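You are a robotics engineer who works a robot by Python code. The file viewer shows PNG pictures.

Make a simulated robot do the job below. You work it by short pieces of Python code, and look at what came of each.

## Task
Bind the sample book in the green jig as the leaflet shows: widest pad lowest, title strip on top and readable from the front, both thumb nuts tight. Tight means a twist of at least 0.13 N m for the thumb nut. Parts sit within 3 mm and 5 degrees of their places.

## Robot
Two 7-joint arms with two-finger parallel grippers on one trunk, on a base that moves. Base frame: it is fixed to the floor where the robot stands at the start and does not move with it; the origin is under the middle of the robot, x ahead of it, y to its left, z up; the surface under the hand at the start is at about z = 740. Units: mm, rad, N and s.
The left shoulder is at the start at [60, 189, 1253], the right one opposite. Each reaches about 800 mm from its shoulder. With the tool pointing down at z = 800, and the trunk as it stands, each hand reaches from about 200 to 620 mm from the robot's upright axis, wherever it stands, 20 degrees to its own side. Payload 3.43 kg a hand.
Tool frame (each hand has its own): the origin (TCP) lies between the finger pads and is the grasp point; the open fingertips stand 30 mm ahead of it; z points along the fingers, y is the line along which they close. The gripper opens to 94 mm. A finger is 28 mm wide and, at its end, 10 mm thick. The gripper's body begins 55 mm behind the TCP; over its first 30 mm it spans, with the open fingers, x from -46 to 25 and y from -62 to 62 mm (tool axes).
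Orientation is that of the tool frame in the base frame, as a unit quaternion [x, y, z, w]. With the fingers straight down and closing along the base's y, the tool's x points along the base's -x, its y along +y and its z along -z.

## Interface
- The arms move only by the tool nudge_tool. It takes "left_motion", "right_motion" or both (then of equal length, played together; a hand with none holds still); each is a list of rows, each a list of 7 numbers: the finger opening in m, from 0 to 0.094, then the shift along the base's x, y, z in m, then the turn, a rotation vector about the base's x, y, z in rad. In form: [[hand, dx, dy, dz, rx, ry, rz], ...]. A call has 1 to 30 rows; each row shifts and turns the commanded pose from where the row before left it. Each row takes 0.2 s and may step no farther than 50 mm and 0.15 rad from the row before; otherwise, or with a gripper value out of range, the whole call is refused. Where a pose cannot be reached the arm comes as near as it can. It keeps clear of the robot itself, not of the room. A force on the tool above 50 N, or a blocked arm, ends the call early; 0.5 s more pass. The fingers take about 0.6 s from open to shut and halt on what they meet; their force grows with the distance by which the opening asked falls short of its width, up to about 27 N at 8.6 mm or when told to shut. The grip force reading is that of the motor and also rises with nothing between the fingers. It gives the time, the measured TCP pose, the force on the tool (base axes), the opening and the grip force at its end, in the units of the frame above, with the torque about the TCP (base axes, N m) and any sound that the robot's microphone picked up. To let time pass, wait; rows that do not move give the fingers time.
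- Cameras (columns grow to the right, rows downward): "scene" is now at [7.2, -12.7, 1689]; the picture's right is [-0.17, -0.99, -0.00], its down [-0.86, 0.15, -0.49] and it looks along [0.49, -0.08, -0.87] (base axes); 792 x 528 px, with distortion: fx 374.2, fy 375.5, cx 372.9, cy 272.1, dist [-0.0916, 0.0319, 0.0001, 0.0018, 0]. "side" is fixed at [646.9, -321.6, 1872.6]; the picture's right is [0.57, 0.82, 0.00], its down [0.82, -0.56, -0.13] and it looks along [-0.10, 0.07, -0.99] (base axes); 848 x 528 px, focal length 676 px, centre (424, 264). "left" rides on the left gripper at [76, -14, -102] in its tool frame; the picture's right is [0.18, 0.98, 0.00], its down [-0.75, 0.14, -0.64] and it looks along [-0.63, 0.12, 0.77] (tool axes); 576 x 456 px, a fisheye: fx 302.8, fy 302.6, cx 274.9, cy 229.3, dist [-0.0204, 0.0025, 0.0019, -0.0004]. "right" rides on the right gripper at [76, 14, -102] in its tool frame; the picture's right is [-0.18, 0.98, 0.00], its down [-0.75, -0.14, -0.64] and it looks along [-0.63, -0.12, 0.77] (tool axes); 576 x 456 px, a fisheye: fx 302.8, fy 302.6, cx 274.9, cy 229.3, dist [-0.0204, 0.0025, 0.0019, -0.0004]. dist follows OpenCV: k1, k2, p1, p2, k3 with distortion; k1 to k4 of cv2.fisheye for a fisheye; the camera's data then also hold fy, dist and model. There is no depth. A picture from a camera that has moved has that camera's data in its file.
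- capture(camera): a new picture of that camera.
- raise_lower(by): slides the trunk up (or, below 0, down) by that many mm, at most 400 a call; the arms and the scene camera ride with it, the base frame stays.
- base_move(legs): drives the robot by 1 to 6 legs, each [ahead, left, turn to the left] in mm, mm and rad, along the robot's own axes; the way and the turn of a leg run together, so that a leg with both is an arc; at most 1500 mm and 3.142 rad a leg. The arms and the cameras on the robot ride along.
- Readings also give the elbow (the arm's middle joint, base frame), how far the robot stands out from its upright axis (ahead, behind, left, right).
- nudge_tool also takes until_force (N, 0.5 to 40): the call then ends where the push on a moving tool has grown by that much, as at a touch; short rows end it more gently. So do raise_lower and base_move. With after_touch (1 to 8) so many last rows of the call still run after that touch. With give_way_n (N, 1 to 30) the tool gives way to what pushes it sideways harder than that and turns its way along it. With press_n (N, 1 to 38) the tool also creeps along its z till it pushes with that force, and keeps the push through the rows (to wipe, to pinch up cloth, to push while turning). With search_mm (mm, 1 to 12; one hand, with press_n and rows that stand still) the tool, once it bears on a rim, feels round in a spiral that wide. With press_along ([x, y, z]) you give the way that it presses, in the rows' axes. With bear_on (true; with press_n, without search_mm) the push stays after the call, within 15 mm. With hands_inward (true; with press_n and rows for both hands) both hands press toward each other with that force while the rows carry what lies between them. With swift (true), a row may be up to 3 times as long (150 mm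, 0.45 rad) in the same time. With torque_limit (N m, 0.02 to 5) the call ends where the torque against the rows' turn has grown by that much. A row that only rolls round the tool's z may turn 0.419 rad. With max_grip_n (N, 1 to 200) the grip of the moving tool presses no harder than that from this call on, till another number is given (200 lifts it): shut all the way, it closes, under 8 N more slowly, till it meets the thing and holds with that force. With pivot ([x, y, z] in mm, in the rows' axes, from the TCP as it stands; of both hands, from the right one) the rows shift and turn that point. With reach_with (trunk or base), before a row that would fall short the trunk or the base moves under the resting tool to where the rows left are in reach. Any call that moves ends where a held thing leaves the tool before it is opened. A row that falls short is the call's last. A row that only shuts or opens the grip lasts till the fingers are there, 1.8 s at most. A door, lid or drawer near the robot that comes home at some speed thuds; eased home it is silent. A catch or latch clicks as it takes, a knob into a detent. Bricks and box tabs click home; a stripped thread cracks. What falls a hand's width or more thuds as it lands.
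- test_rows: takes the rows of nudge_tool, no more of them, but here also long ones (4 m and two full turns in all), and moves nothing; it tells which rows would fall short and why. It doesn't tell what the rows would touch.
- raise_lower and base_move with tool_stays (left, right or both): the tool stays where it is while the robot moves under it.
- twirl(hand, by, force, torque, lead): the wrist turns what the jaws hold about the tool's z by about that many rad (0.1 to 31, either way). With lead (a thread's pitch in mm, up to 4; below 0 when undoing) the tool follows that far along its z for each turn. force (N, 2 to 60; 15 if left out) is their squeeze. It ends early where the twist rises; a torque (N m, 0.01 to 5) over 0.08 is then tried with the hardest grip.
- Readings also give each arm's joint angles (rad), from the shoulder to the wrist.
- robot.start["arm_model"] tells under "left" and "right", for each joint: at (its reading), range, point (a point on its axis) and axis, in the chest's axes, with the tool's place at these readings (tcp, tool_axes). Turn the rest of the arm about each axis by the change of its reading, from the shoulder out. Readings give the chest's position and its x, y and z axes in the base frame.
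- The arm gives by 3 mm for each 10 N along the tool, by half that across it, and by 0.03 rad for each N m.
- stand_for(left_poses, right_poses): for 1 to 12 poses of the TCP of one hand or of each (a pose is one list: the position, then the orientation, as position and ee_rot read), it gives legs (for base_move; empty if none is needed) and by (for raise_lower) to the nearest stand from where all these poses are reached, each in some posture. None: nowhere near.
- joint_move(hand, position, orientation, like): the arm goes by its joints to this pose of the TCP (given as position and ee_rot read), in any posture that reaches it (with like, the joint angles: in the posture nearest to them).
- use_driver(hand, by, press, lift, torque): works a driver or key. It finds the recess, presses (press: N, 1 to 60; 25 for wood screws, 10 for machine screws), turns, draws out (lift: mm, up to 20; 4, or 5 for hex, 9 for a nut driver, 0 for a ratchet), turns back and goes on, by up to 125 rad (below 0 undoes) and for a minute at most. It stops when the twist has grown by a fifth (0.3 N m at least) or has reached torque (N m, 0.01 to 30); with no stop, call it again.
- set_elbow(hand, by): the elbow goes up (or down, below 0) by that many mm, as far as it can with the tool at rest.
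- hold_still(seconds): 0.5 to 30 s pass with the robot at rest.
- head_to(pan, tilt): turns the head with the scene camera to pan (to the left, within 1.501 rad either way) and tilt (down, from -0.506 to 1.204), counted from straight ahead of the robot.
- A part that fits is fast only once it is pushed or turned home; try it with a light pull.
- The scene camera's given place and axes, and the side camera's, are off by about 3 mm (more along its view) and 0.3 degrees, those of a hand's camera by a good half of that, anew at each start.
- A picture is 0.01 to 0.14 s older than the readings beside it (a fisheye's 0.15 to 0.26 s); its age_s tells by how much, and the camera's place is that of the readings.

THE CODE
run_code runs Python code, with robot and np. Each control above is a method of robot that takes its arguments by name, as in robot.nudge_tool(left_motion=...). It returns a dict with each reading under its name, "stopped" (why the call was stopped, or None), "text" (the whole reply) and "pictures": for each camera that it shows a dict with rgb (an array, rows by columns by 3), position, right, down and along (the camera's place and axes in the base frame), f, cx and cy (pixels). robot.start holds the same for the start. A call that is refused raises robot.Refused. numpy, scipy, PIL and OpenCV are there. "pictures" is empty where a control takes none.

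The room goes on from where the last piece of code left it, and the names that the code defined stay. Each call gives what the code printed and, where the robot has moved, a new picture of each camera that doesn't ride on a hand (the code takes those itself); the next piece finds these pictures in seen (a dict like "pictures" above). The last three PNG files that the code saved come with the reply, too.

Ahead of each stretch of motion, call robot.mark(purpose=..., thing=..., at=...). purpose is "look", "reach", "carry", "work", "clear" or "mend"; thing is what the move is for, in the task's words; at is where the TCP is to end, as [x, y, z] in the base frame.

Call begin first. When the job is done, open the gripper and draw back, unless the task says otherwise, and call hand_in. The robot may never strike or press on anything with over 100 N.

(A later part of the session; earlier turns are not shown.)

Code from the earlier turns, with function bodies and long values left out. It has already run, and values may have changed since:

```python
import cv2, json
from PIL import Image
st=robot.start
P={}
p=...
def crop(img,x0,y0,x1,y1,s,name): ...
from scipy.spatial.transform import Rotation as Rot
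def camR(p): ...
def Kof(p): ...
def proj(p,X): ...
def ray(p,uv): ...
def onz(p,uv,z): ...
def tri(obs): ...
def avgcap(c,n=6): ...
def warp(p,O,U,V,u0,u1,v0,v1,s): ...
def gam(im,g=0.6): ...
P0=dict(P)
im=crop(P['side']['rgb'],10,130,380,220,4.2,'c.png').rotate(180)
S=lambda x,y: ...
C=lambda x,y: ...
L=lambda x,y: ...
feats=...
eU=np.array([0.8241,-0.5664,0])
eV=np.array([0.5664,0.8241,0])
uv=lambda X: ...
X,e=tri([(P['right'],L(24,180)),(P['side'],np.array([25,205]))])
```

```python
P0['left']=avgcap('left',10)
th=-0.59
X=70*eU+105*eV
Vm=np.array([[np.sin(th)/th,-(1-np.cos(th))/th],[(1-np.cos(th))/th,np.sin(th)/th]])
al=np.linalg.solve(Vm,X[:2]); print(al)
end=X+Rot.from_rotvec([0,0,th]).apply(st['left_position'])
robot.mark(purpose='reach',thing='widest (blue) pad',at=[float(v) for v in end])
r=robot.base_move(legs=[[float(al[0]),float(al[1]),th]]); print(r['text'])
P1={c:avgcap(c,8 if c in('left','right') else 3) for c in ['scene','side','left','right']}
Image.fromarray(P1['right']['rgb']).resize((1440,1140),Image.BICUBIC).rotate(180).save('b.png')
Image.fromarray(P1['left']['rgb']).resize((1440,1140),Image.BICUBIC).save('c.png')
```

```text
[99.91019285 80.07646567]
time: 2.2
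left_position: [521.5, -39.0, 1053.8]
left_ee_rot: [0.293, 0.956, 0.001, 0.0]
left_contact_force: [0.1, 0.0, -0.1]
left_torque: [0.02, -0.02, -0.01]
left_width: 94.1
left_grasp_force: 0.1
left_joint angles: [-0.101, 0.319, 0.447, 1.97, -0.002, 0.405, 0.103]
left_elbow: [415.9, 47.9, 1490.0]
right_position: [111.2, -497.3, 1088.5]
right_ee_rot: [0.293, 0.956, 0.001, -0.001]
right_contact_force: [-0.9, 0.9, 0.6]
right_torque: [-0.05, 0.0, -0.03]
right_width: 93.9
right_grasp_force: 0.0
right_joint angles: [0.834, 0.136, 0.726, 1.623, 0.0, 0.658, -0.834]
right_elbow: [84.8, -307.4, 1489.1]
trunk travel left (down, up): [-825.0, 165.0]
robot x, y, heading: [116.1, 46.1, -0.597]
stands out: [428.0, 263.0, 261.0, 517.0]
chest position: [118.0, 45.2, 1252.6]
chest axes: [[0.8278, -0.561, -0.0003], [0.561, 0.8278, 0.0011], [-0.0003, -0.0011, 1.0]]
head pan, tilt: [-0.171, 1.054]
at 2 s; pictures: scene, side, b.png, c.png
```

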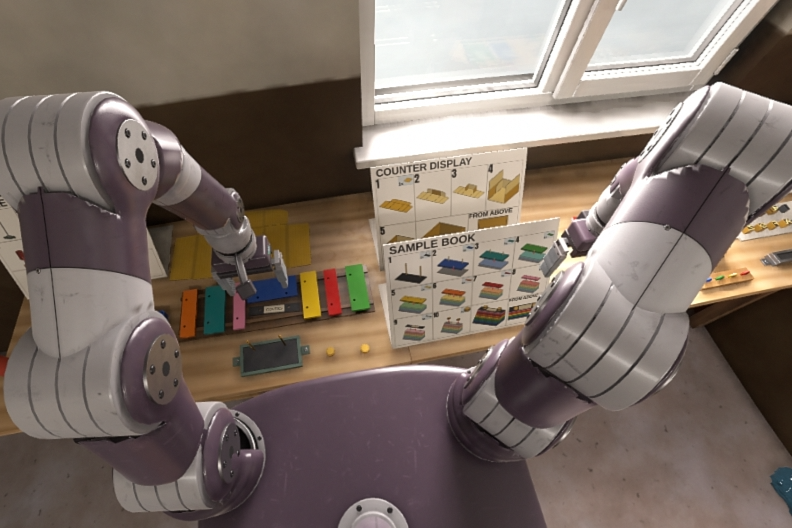

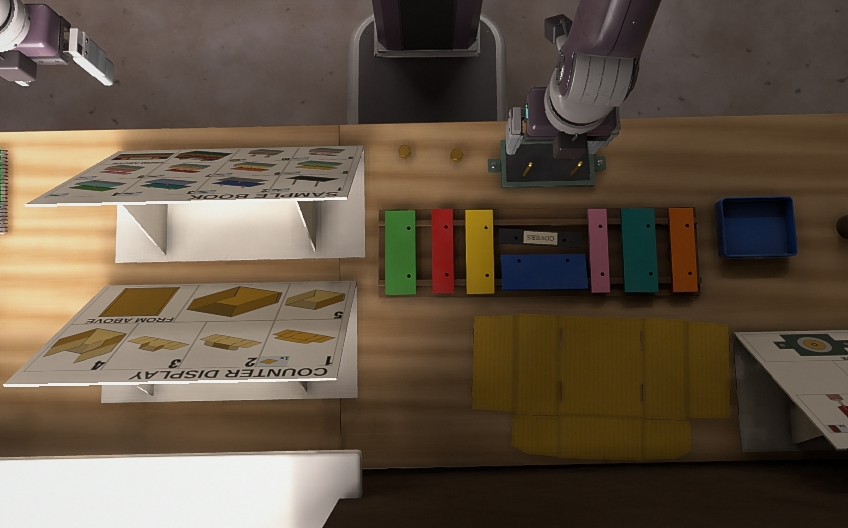

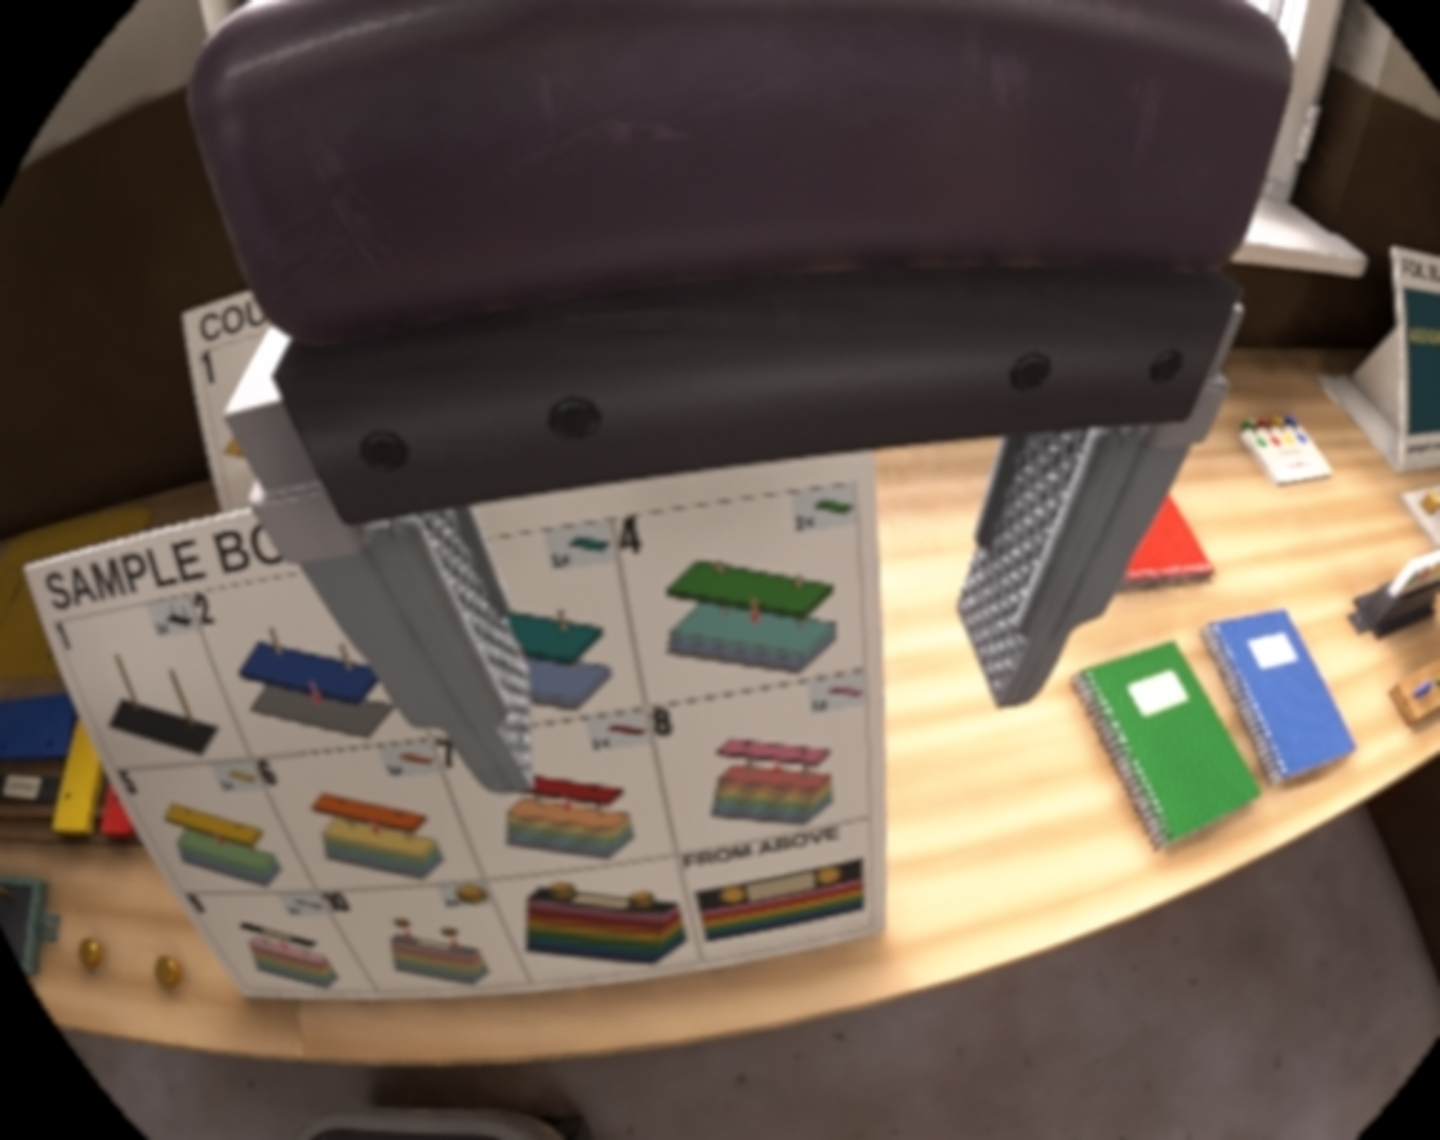

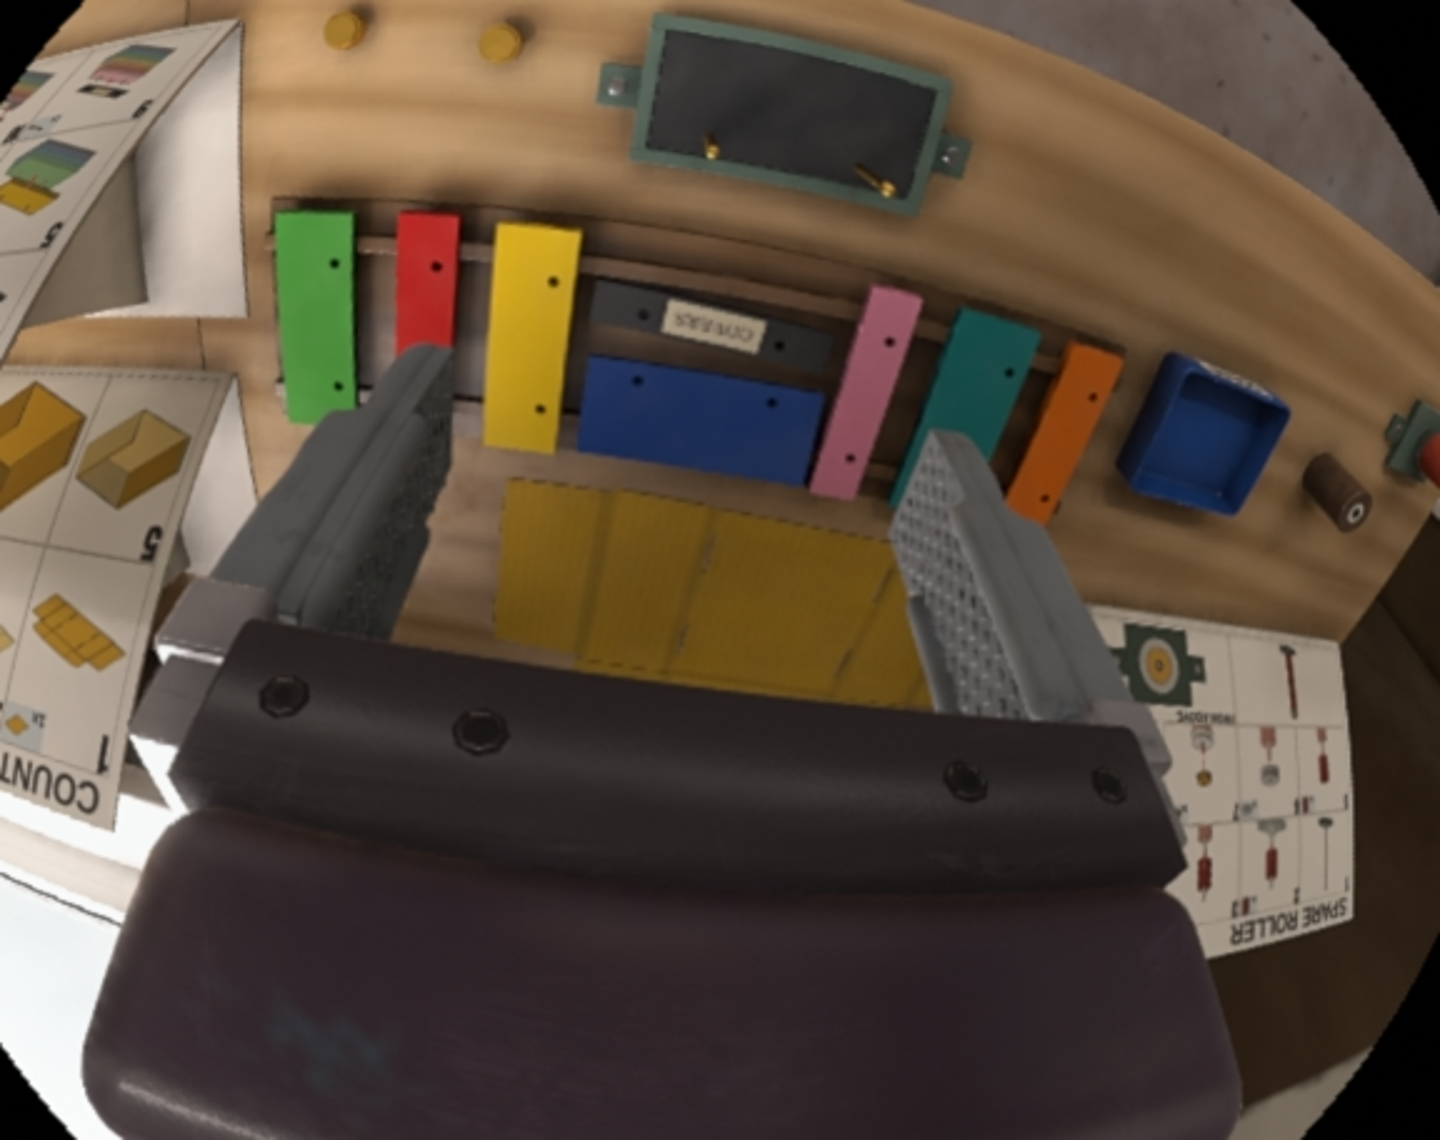

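```python
from scipy.optimize import least_squares
from scipy import ndimage as ndi
def blob(p,uv0,rad=3.5,sig=1.2):
    im=p['rgb'].astype(float)
    x0,y0=int(round(uv0[0])),int(round(uv0[1])); n=int(np.ceil(rad))+1
    ys,xs=np.mgrid[y0-n:y0+n+1,x0-n:x0+n+1]; m=np.hypot(xs-uv0[0],ys-uv0[1])<=rad
    xs,ys=xs[m],ys[m]; c=im[ys,xs]; bg=np.median(c,0); g=c@bg/np.linalg.norm(bg)
    def f(q): return q[2]-q[3]*np.exp(-((xs-q[0])**2+(ys-q[1])**2)/(2*q[4]**2))-g
    s=least_squares(f,[uv0[0],uv0[1],np.median(g),np.median(g)-g.min(),sig])
    return s.x[:2]
L1=lambda x,y:np.array([x/2.5-.5,y/2.5-.5])
l1={'green_f':L1(334,263),'green_b':L1(338,386),'red_f':L1(436,266),'yel_f':L1(553,281),'yel_b':L1(540,409),'pink_f':L1(890,341),'pink_b':L1(850,458),'teal_f':L1(1009,372),'or_f':L1(1093,397),'or_b':L1(1045,498),'blue_r':L1(637,380),'blue_l':L1(772,402),'tit_r':L1(643,314),'tit_l':L1(779,345)}
views={'side0':('side',P0['side']),'scene0':('scene',P0['scene']),'scene1':('scene',P1['scene']),'left0':('left',P0['left']),'left1':('left',P1['left'])}
OBS=[]
holes=[k for k in feats if k.split('_')[0] in('green','red','yel','pink','teal','or','tit') or k in('blue_r','blue_l')]
X0={}
for k in holes:
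    s,c,l=feats[k]
    X0[k]=tri([(P0['side'],s),(P0['scene'],c)])[0]
    OBS.append(('side0',k,blob(P0['side'],s,4)))
    if not k.startswith('tit'): OBS.append(('scene0',k,blob(P0['scene'],c,2.6,.8)))
    if l is not None and k!='tit_r': OBS.append(('left0',k,blob(P0['left'],l,4)))
    if k in l1: OBS.append(('left1',k,blob(P1['left'],l1[k],4.5)))
    if not k.startswith('tit') and k not in('pink_b',):
        q=proj(P1['scene'],X0[k]); b=blob(P1['scene'],q,2.6,.8); b=blob(P1['scene'],b,2.6,.8)
        if np.linalg.norm(b-q)<2.5: OBS.append(('scene1',k,b))
def corr(p,m):
    R=camR(p); R2=Rot.from_rotvec(m[3:6]).as_matrix()@R
    q=dict(p); q['position']=np.asarray(p['position'],float)+R.T@m[:3]; q['right'],q['down'],q['along']=R2
    return q
pairs=[(a+'_f',a+'_b') for a in('green','red','yel','pink','teal','or')]+[('blue_r','blue_l'),('tit_r','tit_l')]
def BA(verbose=True):
    cams=['side','scene','left']; vn=list(views); pn=sorted({k for _,k,_ in OBS})
    pri={'side':[3,3,6,.005,.005,.005],'scene':[3,3,6,.005,.005,.005],'left':[1.7,1.7,3,.003,.003,.003]}
    byv={v:[(pn.index(k),o) for vv,k,o in OBS if vv==v] for v in vn}
    def unpack(x): return {c:x[6*i:6*i+6]*pri[c] for i,c in enumerate(cams)},{v:x[18+6*i:24+6*i]*[.2,.2,.2,.0007,.0007,.0007] for i,v in enumerate(vn)},x[18+6*len(vn):].reshape(-1,3)
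    def f(x,rep=False):
        M,Vv,Xp=unpack(x); res=[x[:18+6*len(vn)]]
        for v in vn:
            if not byv[v]: continue
            c,p=views[v]; idx=[i for i,o in byv[v]]
            e=proj(corr(p,M[c]+Vv[v]),Xp[idx])-np.array([o for i,o in byv[v]])
            if rep: print(v,len(idx),'rms',np.sqrt((e**2).mean()).round(2),'max',np.abs(e).max().round(2),pn[idx[np.abs(e).max(1).argmax()]],np.round(Vv[v]*[1,1,1,1e3,1e3,1e3],2))
            res.append(e.ravel()/0.2)
        res.append([(np.linalg.norm(Xp[pn.index(a)]-Xp[pn.index(b)])-80)/0.3 for a,b in pairs if a in pn and b in pn])
        return np.concatenate(res)
    x0=np.concatenate([np.zeros(18+6*len(vn))]+[X0[k] for k in pn])
    s=least_squares(f,x0,loss='soft_l1',f_scale=2)
    M,Vv,Xp=unpack(s.x); f(s.x,verbose)
    cov=np.linalg.inv(s.jac.T@s.jac); sd=np.sqrt(np.diag(cov))
    if verbose:
        for i,c in enumerate(cams): print(c,np.round(M[c]*[1,1,1,1e3,1e3,1e3],2),np.round(sd[6*i:6*i+6]*pri[c]*[1,1,1,1e3,1e3,1e3],2))
        for i,k in enumerate(pn): print(k,uv(Xp[i]),np.round(sd[18+6*len(vn)+3*i:][:3],1))
    return M,Vv,dict(zip(pn,Xp))
M,Vv,XP=BA()
```

```text
side0 16 rms 0.08 max 0.28 red_f [-0.    0.    0.    0.02  0.03  0.05]
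scene0 14 rms 0.11 max 0.4 red_f [-0.01  0.02 -0.    0.19  0.05 -0.02]
scene1 13 rms 0.1 max 0.22 red_f [ 0.01 -0.01  0.01 -0.15 -0.05  0.05]
left0 10 rms 1154.71 max 3977.61 red_f [ 0.02  0.05 -0.07  0.04  0.05  0.24]
left1 14 rms 0.13 max 0.45 red_f [-0.   -0.03  0.07  0.05  0.06 -0.23]
side [-0.1   0.51  3.63  0.97  1.75  2.47] [2.48 2.63 2.66 2.57 2.42 2.66]
scene [0.15 2.07 3.   2.05 0.45 1.52] [2.26 2.35 2.42 2.24 2.33 2.24]
left [1.28 1.83 0.91 1.62 2.28 0.2 ] [1.14 1.57 2.06 2.24 2.03 1.93]
blue_l [568.7 336.5 756.5] [1.3 1.4 2.6]
blue_r [569.6 256.5 756.8] [1.3 1.3 2.6]
green_b [596.   73.5 762. ] [1.2 1.2 2.6]
green_f [516.1  72.8 761.8] [1.1 1.1 2.6]
or_b [590.6 536.3 762.9] [1.6 1.7 2.8]
or_f [510.6 535.4 762.7] [1.7 1.6 2.8]
pink_b [592.3 392.3 762.6] [1.4 1.5 2.7]
pink_f [512.3 391.2 763. ] [1.4 1.4 2.7]
red_b [593.7 136.1 762.2] [1.2 1.2 2.6]
red_f [513.6 135.1 759.1] [1.2 1.1 2.7]
teal_b [591.3 471.7 762.8] [1.5 1.6 2.8]
teal_f [511.3 470.6 763. ] [1.5 1.5 2.7]
tit_l [534.  333.1 750.5] [1.3 1.3 2.7]
tit_r [530.5 253.2 750.5] [1.3 1.2 2.7]
yel_b [594.8 202.6 762.2] [1.2 1.3 2.6]
yel_f [514.8 201.7 761.9] [1.2 1.2 2.6]
at 2 s; pictures: none, as the robot has not moved
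```

```python
OBS=[o for o in OBS if not(o[0]=='left0' and o[1]=='red_f')]
M,Vv,XP=BA()
eZ=np.array([0,0,1.])
W=lambda u,v,z:u*eU+v*eV+z*eZ
def cv(n): c,p=views[n]; return corr(p,M[c]+Vv[n])
def top(p,z,u0,u1,v0,v1,s,name,g=.6,step=10,grid=True):
    im=gam(warp(p,[0,0,z],-eV,-eU,-v1,-v0,-u1,-u0,s),g).copy()
    for u in range(int(np.ceil(u0/step)*step),int(u1)+1,step):
        y=int((u1-u)*s); cv2.putText(im,str(u),(2,y+4),0,.4,(255,255,255),1)
        for v in range(int(np.ceil(v0/step)*step),int(v1)+1,step):
            if grid: cv2.circle(im,(int((v1-v)*s),y),1,(255,255,255),-1)
    for v in range(int(np.ceil(v0/step)*step),int(v1)+1,step): cv2.putText(im,str(v),(int((v1-v)*s)-12,12),0,.4,(255,255,255),1)
    Image.fromarray(im).save(name)
top(cv('left1'),756,475,635,205,395,7,'a.png',.5)
top(cv('side0'),756,475,635,205,395,7,'b.png',.5)
crop(gam(P0['left']['rgb'],.7),0,20,240,230,6,'c.png')
```

```text
side0 16 rms 0.06 max 0.15 yel_f [0.   0.   0.   0.02 0.03 0.03]
scene0 14 rms 0.08 max 0.2 blue_r [ 0.    0.01 -0.    0.12 -0.04 -0.05]
scene1 13 rms 0.08 max 0.19 yel_b [-0.   -0.01  0.01 -0.08  0.05  0.08]
left0 9 rms 0.07 max 0.13 pink_f [ 0.04  0.03 -0.05  0.06  0.04  0.11]
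left1 14 rms 0.06 max 0.12 green_b [-0.02 -0.01  0.06  0.05  0.07 -0.1 ]
side [0.04 0.63 3.7  0.85 1.58 1.75] [2.47 2.63 2.65 2.57 2.42 2.63]
scene [0.13 1.48 3.43 2.41 0.74 1.74] [2.26 2.29 2.42 2.2  2.32 2.24]
left [1.5  1.77 0.99 2.12 2.18 0.15] [1.15 1.56 2.07 2.27 2.02 1.93]
blue_l [568.8 336.8 756.5] [1.3 1.4 2.6]
blue_r [569.8 256.8 756.7] [1.3 1.3 2.6]
green_b [596.1  73.8 762. ] [1.2 1.2 2.6]
green_f [516.2  73.2 761.9] [1.1 1.1 2.6]
or_b [590.8 536.8 762.6] [1.6 1.7 2.8]
or_f [510.9 535.9 762.4] [1.7 1.6 2.8]
pink_b [592.5 392.6 762.5] [1.4 1.5 2.7]
pink_f [512.5 391.6 762.7] [1.4 1.4 2.7]
red_b [593.7 136.5 762.1] [1.2 1.2 2.6]
red_f [513.7 135.5 761.5] [1.1 1.1 2.6]
teal_b [591.5 472.1 762.6] [1.5 1.6 2.8]
teal_f [511.6 471.  762.8] [1.5 1.5 2.7]
tit_l [534.1 333.4 750.5] [1.3 1.3 2.7]
tit_r [530.6 253.5 750.6] [1.3 1.2 2.7]
yel_b [594.9 202.9 762.2] [1.2 1.3 2.6]
yel_f [514.9 202.  761.8] [1.2 1.2 2.6]
at 2 s; pictures: a.png, b.png, c.png
```

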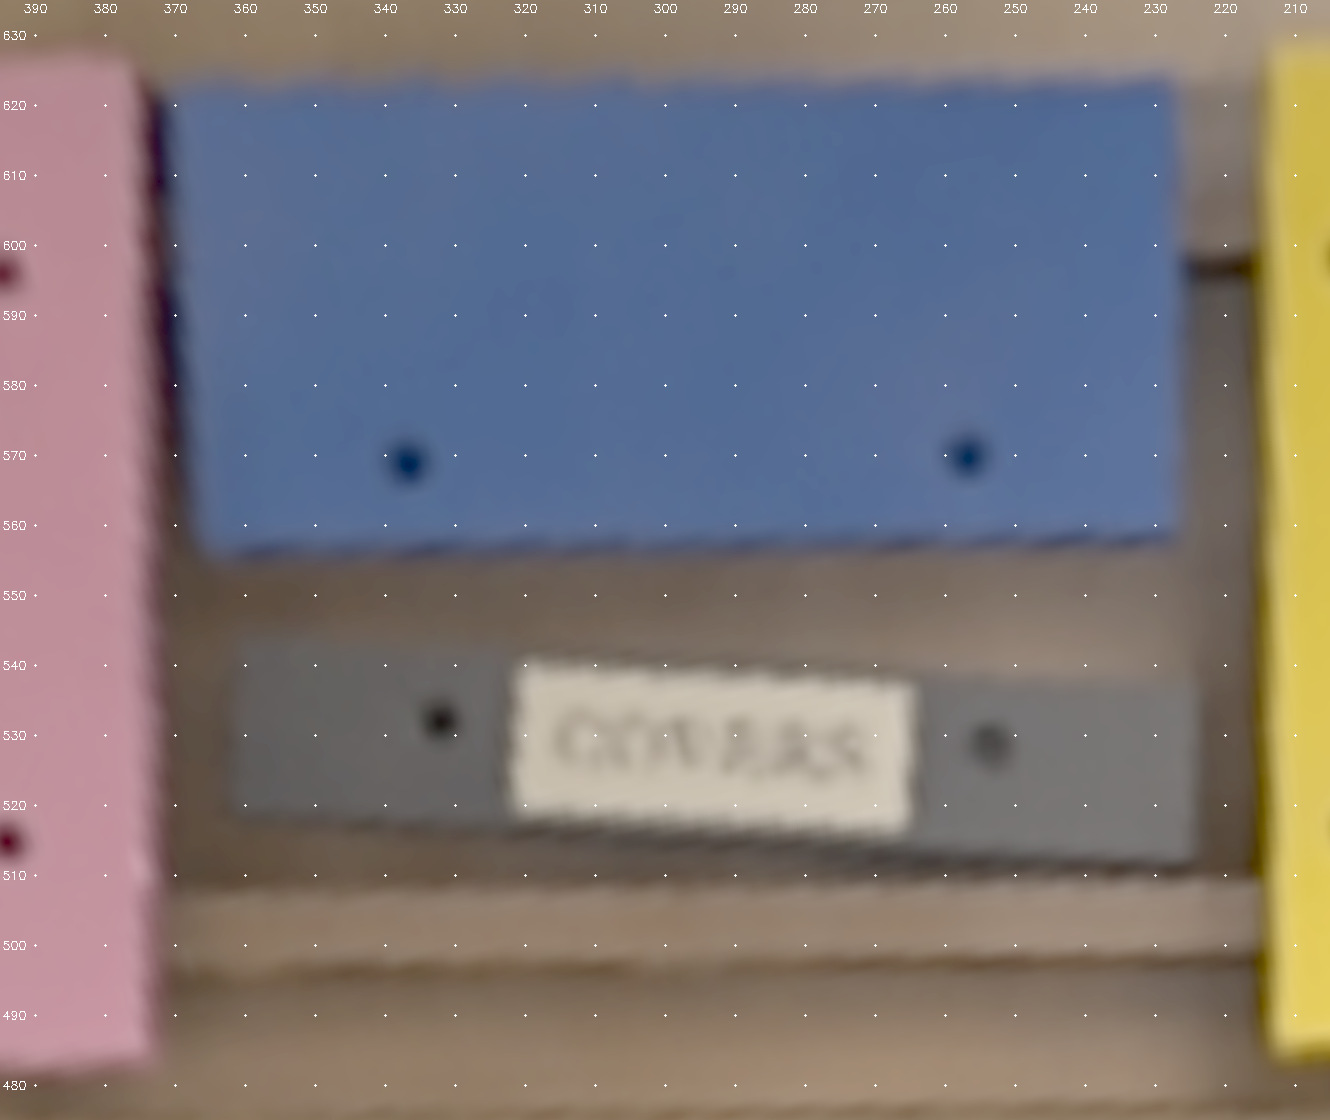

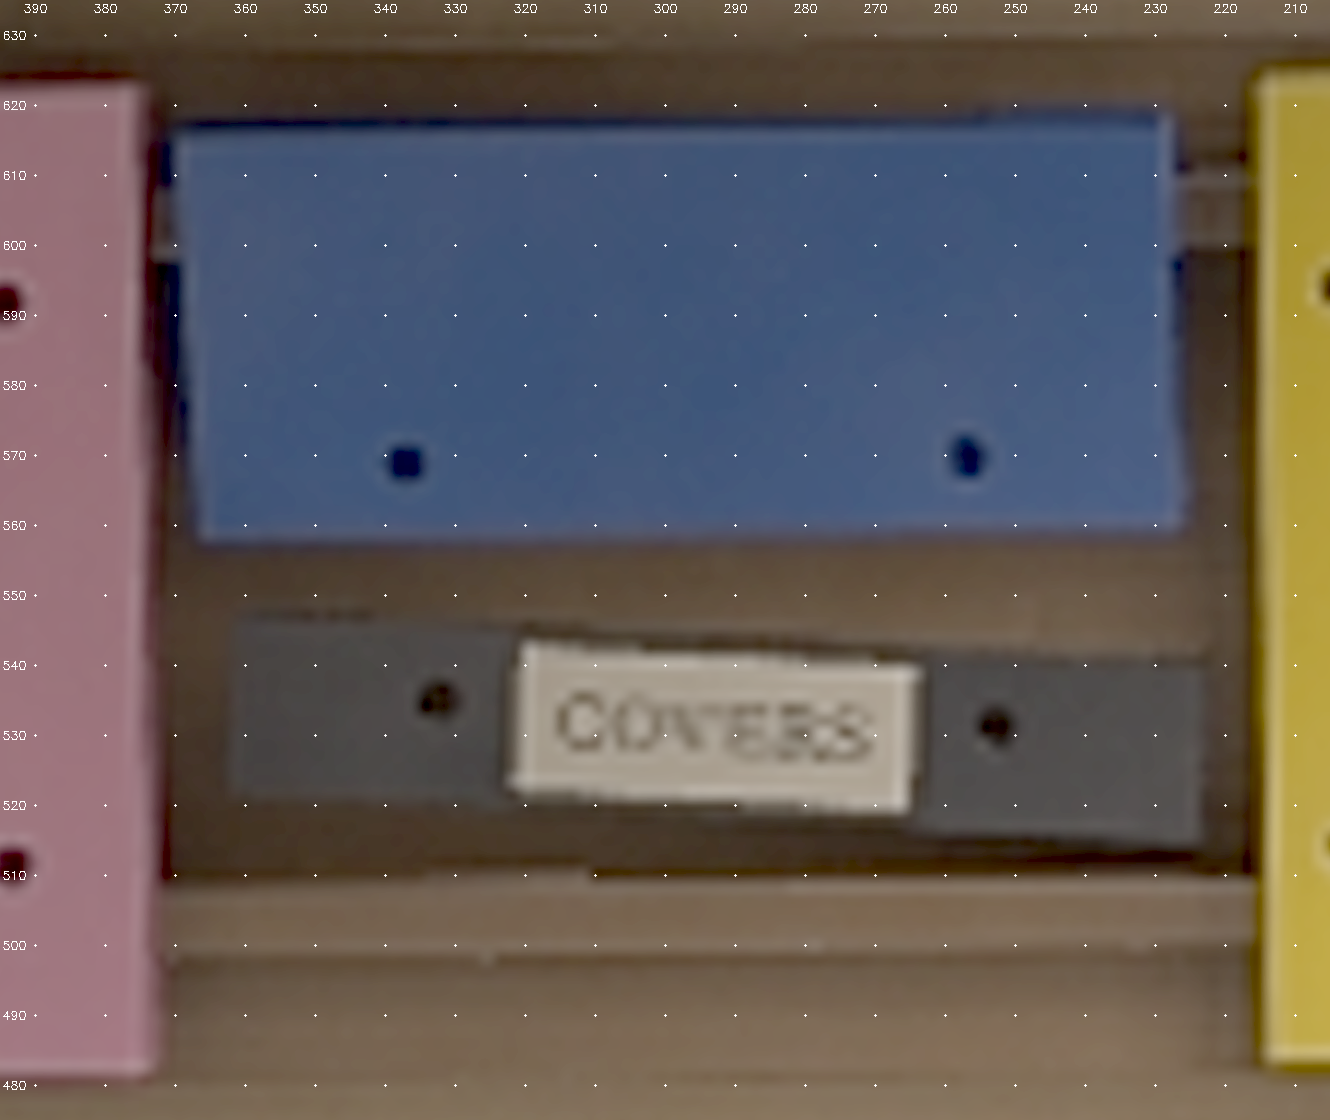

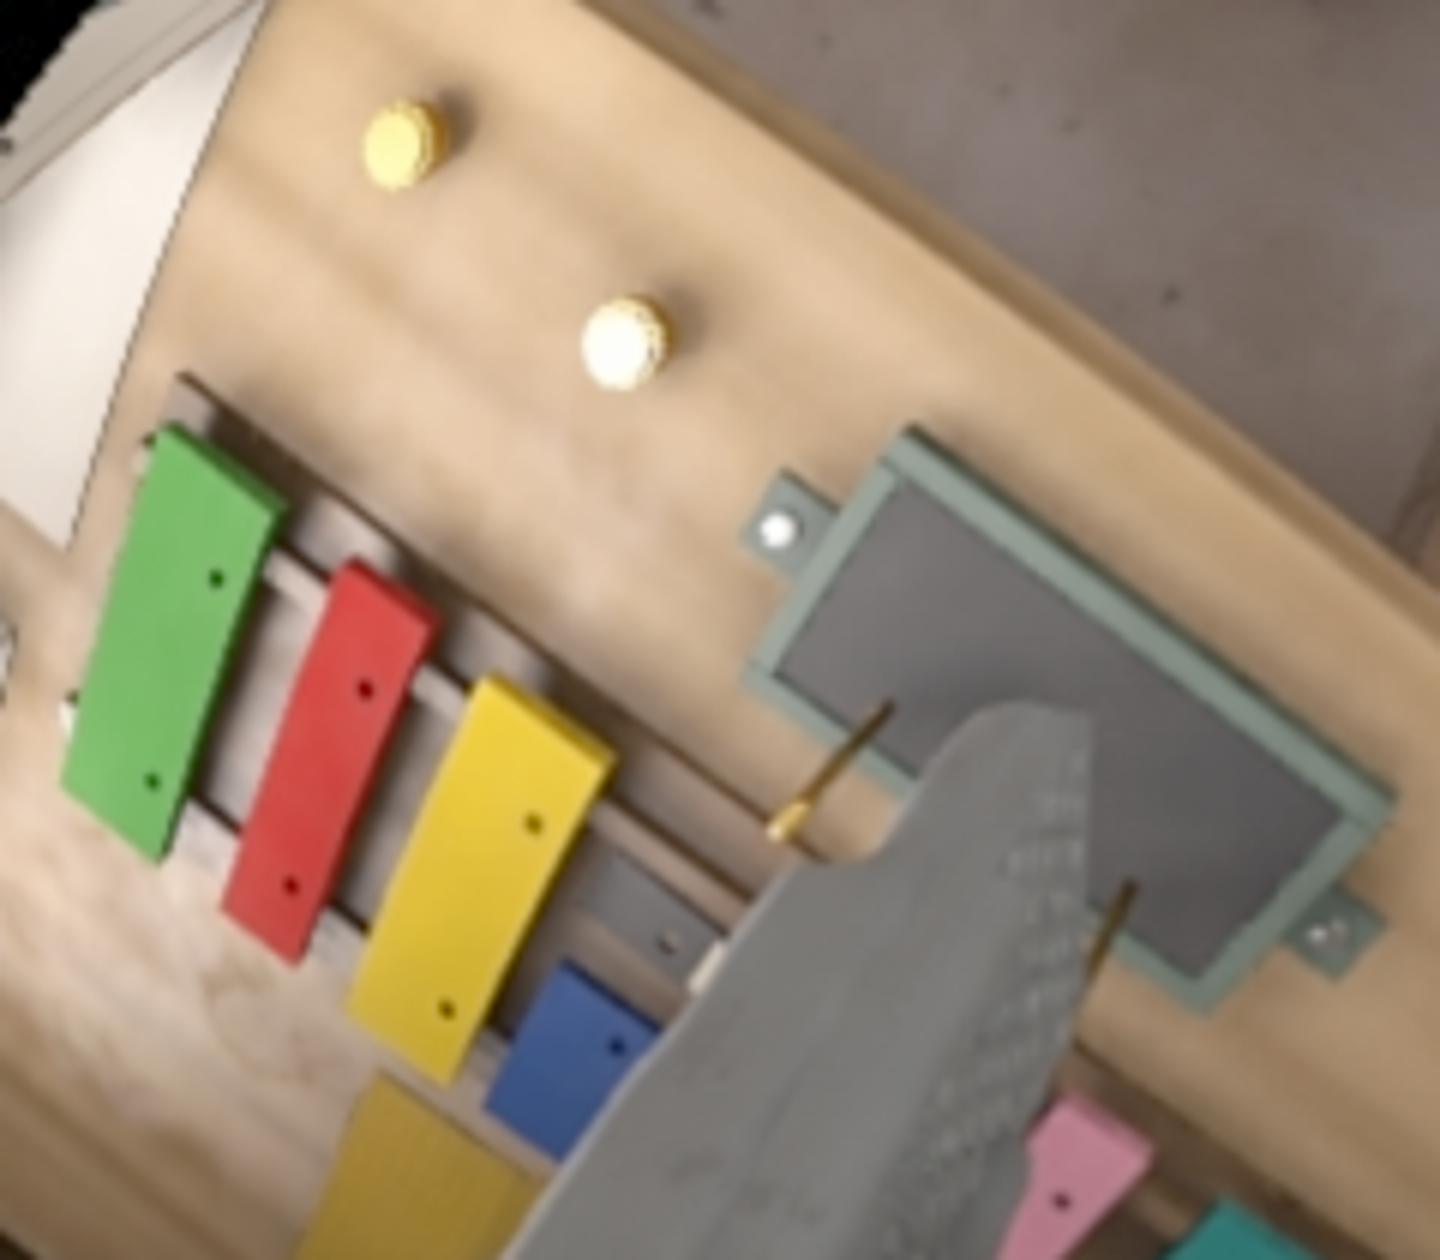

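```python
r=robot.capture(camera='left'); print(r['text'])
def pose(r): return np.array(r['left_position'],float),Rot.from_quat(r['left_ee_rot'])
pos,Rq=pose(r); Tm=Rq.as_matrix()
p=cv('left1')
ims=[]
for y in (47,-47):
    im=gam(warp(p,pos+y*Tm[:,1],Tm[:,0],Tm[:,2],-40,40,-50,45,9),.7).copy()
    for x in range(-40,41,5):
        for z in range(-50,46,5): cv2.circle(im,((x+40)*9,(z+50)*9),2 if x%10==0 and z%10==0 else 1,(255,0,0) if x==0 or z==0 else (255,255,0),-1)
    ims.append(im)
Image.fromarray(np.hstack(ims)).save('a.png')
crop(gam(P1['side']['rgb'],.8),0,0,140,100,9,'b.png')
crop(gam(P0['side']['rgb'],1),90,100,230,220,9,'c.png')
```

```text
taken
Traceback (most recent call last):
  File "code8", line 4, in <module>
    pos,Rq=pose(r); Tm=Rq.as_matrix()
           ~~~~^^^
  File "code8", line 3, in pose
    def pose(r): return np.array(r['left_position'],float),Rot.from_quat(r['left_ee_rot'])
                                 ~^^^^^^^^^^^^^^^^^
KeyError: 'left_position'
at 2 s; pictures: none, as the robot has not moved
```

```python
last={'left_position':[521.5, -39.0, 1053.8],'left_ee_rot':[0.293, 0.956, 0.001, 0.0],'left_width':94.1}
pos,Rq=pose(last); Tm=Rq.as_matrix()
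p=cv('left1')
ims=[]
for y in (47,-47):
    im=gam(warp(p,pos+y*Tm[:,1],Tm[:,0],Tm[:,2],-40,40,-50,45,9),.7).copy()
    for x in range(-40,41,5):
        for z in range(-50,46,5): cv2.circle(im,((x+40)*9,(z+50)*9),2 if x%10==0 and z%10==0 else 1,(255,0,0) if x==0 or z==0 else (255,255,0),-1)
    ims.append(im)
Image.fromarray(np.hstack(ims)).save('a.png')
crop(gam(P1['side']['rgb'],.8),0,0,140,100,9,'b.png')
crop(gam(P0['side']['rgb'],1),90,100,230,220,9,'c.png')
print(st['left_position'],st['left_ee_rot'])
for pp,rr in((P0['left'],st),(P1['left'],last)):
    a,b=pose(rr); print(b.inv().apply(pp['position']-a),b.inv().apply(camR(pp)).round(4))
```

```text
[383.3, 155.7, 1053.6] [0.001, 1.0, 0.0, 0.0]
[  75.36844923  -15.85076845 -101.5       ] [[ 1.868e-01  9.824e-01 -8.000e-04]
 [-7.539e-01  1.428e-01 -6.412e-01]
 [-6.299e-01  1.204e-01  7.673e-01]]
[  74.87504666  -14.31998428 -101.68370291] [[ 1.836e-01  9.830e-01  4.000e-04]
 [-7.543e-01  1.411e-01 -6.412e-01]
 [-6.303e-01  1.175e-01  7.674e-01]]
at 2 s; pictures: a.png, b.png, c.png
```

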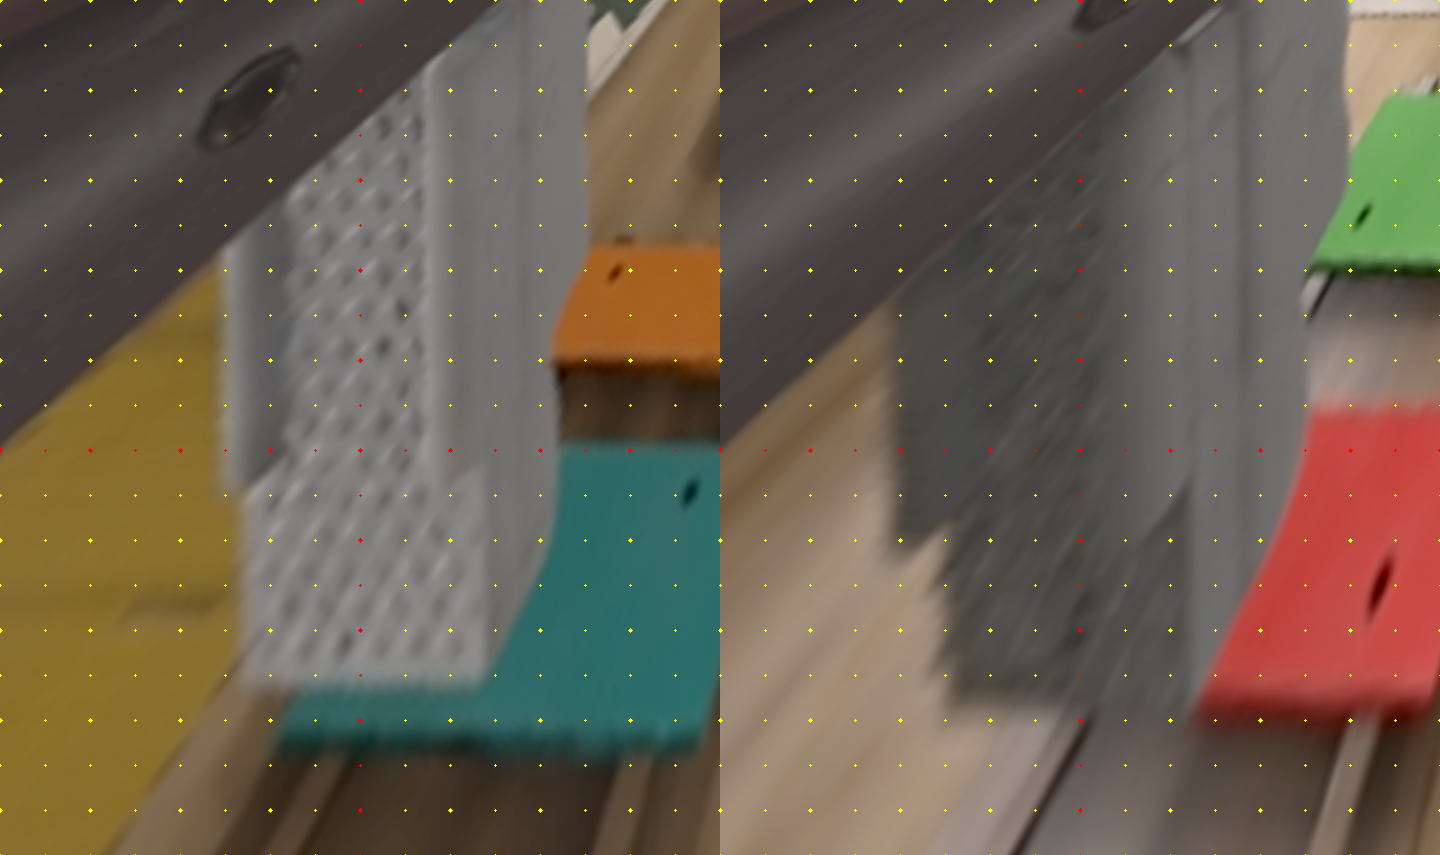

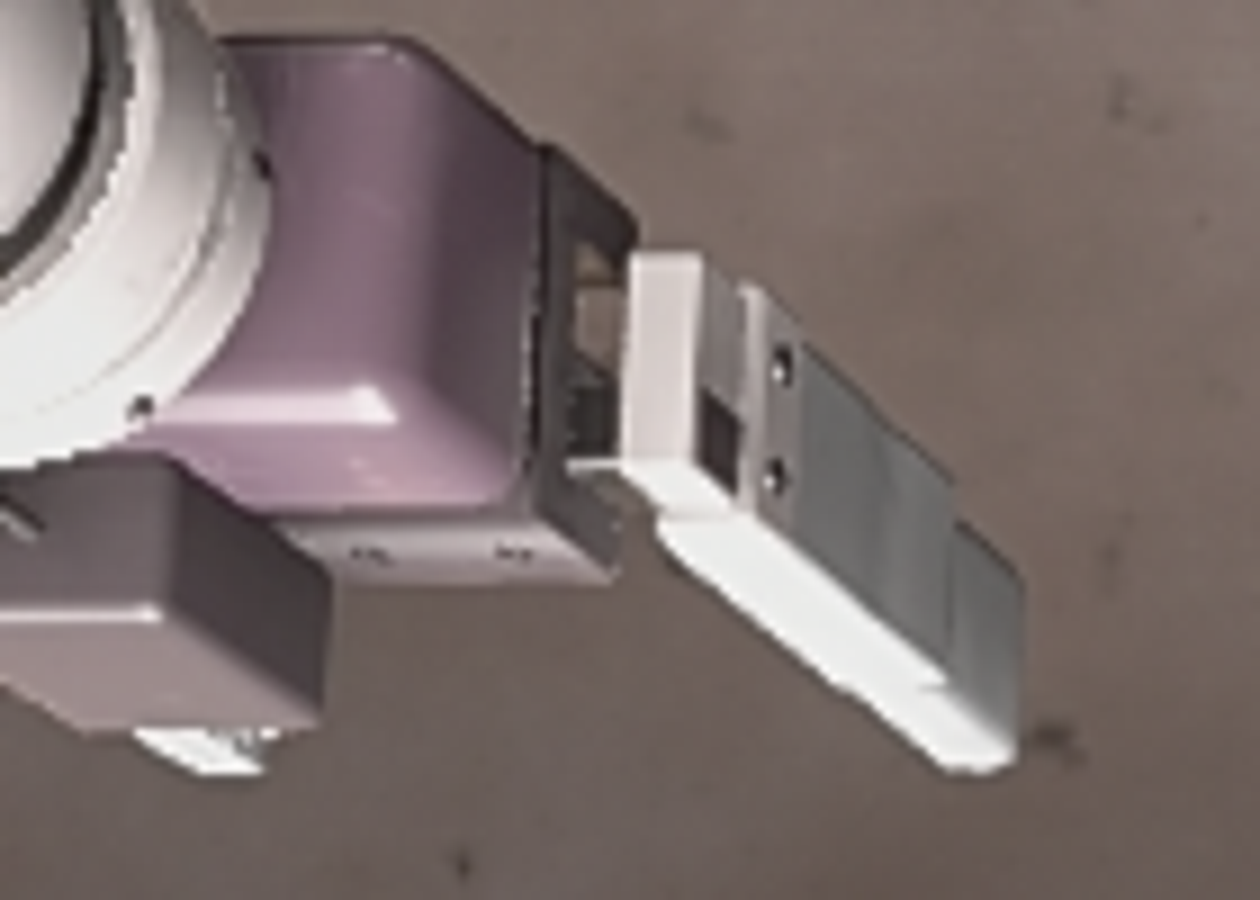

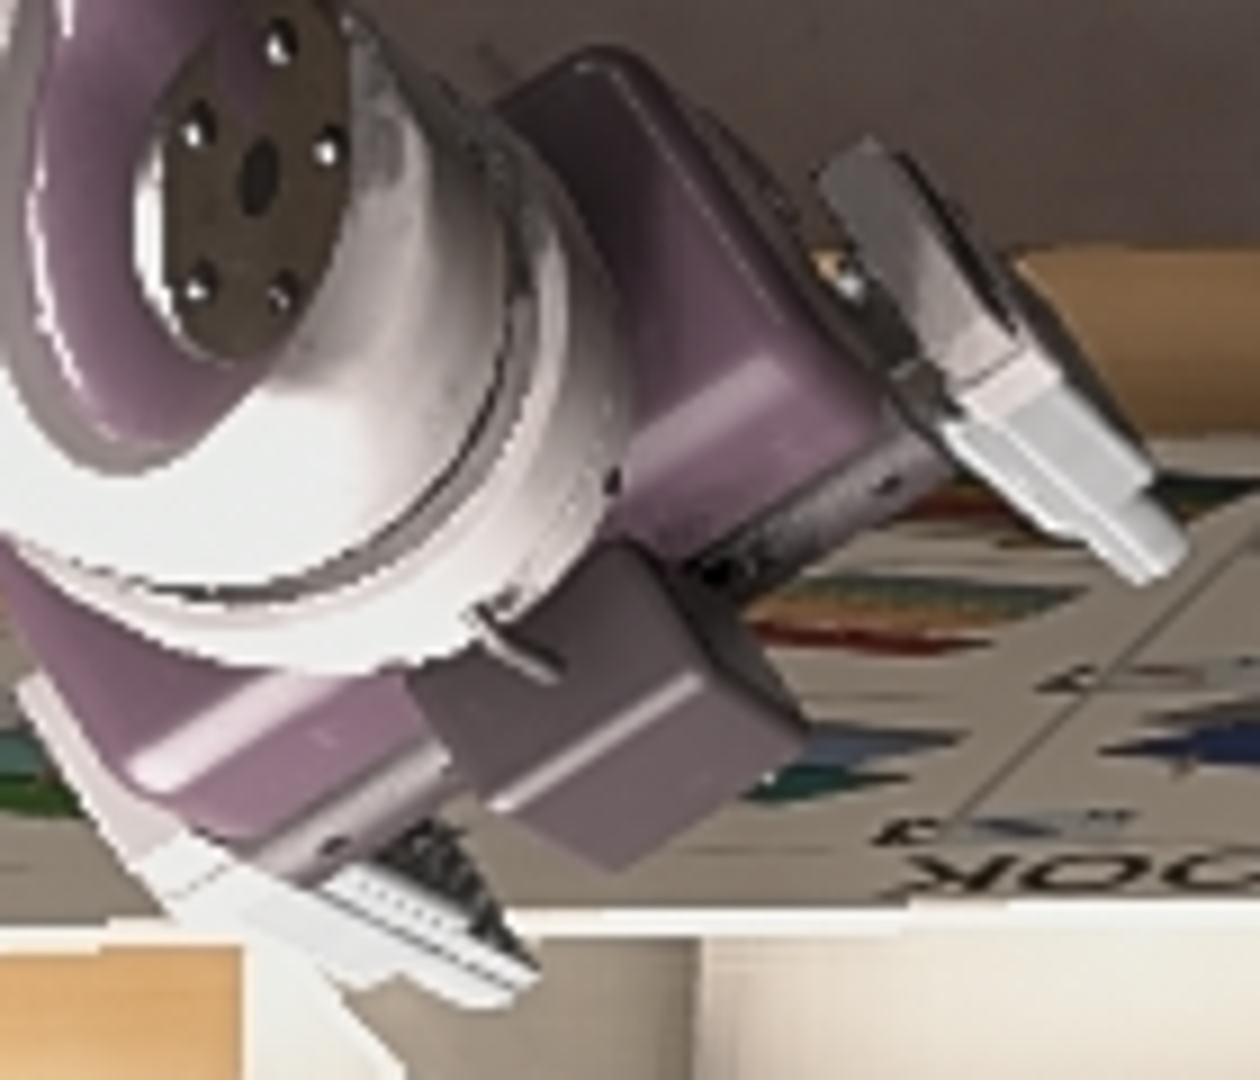

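```python
from scipy.spatial.transform import Slerp
from math import comb
eU=eU/np.linalg.norm(eU); eV=eV/np.linalg.norm(eV)
CT=np.array([75.6,-14.3,-101.8])
RC=camR({'right':[0.1854,0.9827,0],'down':[-0.754,0.1422,-0.6412],'along':[-0.6301,0.1189,0.7673]})
def toolpose(p):
    T=camR(p).T@RC
    return np.asarray(p['position'],float)-T@CT,Rot.from_matrix(T)
def now(): return toolpose(robot.capture(camera='left')['pictures']['left'])
RN=Rot.from_matrix(np.array([-eU,eV,-eZ]).T)
def ori(yaw): return Rot.from_rotvec([0,0,yaw])*RN
def show(a,b):
    T=b.as_matrix(); return f"uvz {uv(a)} yaw {np.arctan2(-T[:,0]@eV,-T[:,0]@eU):.4f} z-axis u {T[:,2]@eU:.4f} v {T[:,2]@eV:.4f}"
def bez(cp,t):
    n=len(cp)-1; return sum(comb(n,i)*((1-t)**(n-i)*t**i)[:,None]*np.asarray(c,float) for i,c in enumerate(cp))
def mkrows(Pp,Rr,Ww,vmax=40,wmax=.14,ramp=2.0):
    d=np.maximum(np.linalg.norm(np.diff(Pp,axis=0),axis=1)/vmax,(Rr[1:]*Rr[:-1].inv()).magnitude()/wmax)+1e-9
    s=np.r_[0,np.cumsum(d)]; N=int(np.ceil(s[-1]+ramp))
    tt=np.linspace(0,N,N*20+1); vel=np.minimum(1,np.minimum(tt,N-tt)/max(ramp,1e-6)); ss=np.r_[0,np.cumsum((vel[1:]+vel[:-1])/2)]; ss=ss[::20]/ss[-1]*s[-1]
    ss=np.clip(ss,0,s[-1])
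    Pq=np.stack([np.interp(ss,s,Pp[:,i]) for i in range(3)],1); Rq=Slerp(s,Rr)(ss); Wq=np.interp(ss,s,Ww)
    return [[float(Wq[i+1]/1000),*map(float,(Pq[i+1]-Pq[i])/1000),*map(float,(Rq[i+1]*Rq[i].inv()).as_rotvec())] for i in range(N)]
def rotpath(R0,R1,f,yaw=None):
    if yaw is None:
        T0,T1=R0.as_matrix(),R1.as_matrix(); g=lambda T:np.arctan2(-T[:,0]@eV,-T[:,0]@eU); yaw=g(T1)-g(T0)
    rest=((Rot.from_rotvec([0,0,yaw])*R0).inv()*R1).as_rotvec()
    return Rot.from_rotvec(f[:,None]*[0,0,yaw])*R0*Rot.from_rotvec(f[:,None]*rest)
def path(cp,R0,R1,w0,w1,rwin=(0,1),wwin=(0,.7),**k):
    t=np.linspace(0,1,201); win=lambda a:np.clip((t-a[0])/(a[1]-a[0]),0,1)
    return mkrows(bez(cp,t),rotpath(R0,R1,win(rwin)),w0+(w1-w0)*win(wwin),**k)
def go(rows,**k):
    global last
    r=robot.nudge_tool(left_motion=rows,**k); last=r
    a,b=now()
    print(f"t {r['time']} n {len(rows)} stop {r['stopped']} | {show(a,b)} | read {uv(np.array(r['left_position']))} F {r['left_contact_force']} T {r['left_torque']} w {r['left_width']} g {r['left_grasp_force']}")
    known=('time','left_','right_','trunk','robot x','stands','chest','head')
    for l in r['text'].split('\n'):
        if l and not l.startswith(known): print('   >>',l)
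    return r
def mark(pu,th,at): robot.mark(purpose=pu,thing=th,at=[round(float(x),1) for x in at])
def addview(n,N=8):
    views[n]=('left',avgcap('left',N)); Vv[n]=np.zeros(6); return cv(n)
tilt=np.radians(10.2)
ax=XP['blue_l']-XP['blue_r']; ax[2]=0; ax/=np.linalg.norm(ax); bu=np.cross(ax,eZ)
sl=bu*np.cos(tilt)+eZ*np.sin(tilt); nb=np.cross(sl,ax)
Rb=Rot.from_matrix(np.array([-ax,-sl,-nb]).T)
cb=(XP['blue_l']+XP['blue_r'])/2+19*sl
pre=cb+nb*58
a,b=now(); print(show(a,b)); print('aim',show(pre,Rb))
rows=path([a,pre+nb*90,pre],b,Rb,94,66)
print(robot.test_rows(left_motion=rows)['text'])
mark('reach','widest (blue) pad',cb+nb*23)
r=go(rows); print(r['pictures'].keys(),r['left_joint angles'])
p=addview('left2')
Image.fromarray(gam(p['rgb'],.7)).resize((1440,1140),Image.BICUBIC).save('c.png')
```

```text
uvz [ 452.6  263.1 1053.7] yaw 0.0056 z-axis u -0.0006 v 0.0015
aim uvz [577.8 296.9 817. ] yaw 1.5825 z-axis u 0.1771 v 0.0021
every row is in reach
t 5.9 n 14 stop None | uvz [577.9 296.1 819.2] yaw 1.5803 z-axis u 0.1773 v -0.0016 | read [577.2 297.  817.8] F [-0.1, 0.5, -0.5] T [0.03, 0.0, -0.02] w 67.4 g 0.1
   >> left joints allow a turn about the tool's z of: [4.712, -1.571]
dict_keys([]) [0.002, 1.267, 0.248, 1.388, 0.072, 0.059, 1.503]
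at 6 s; pictures: scene, side, c.png
```

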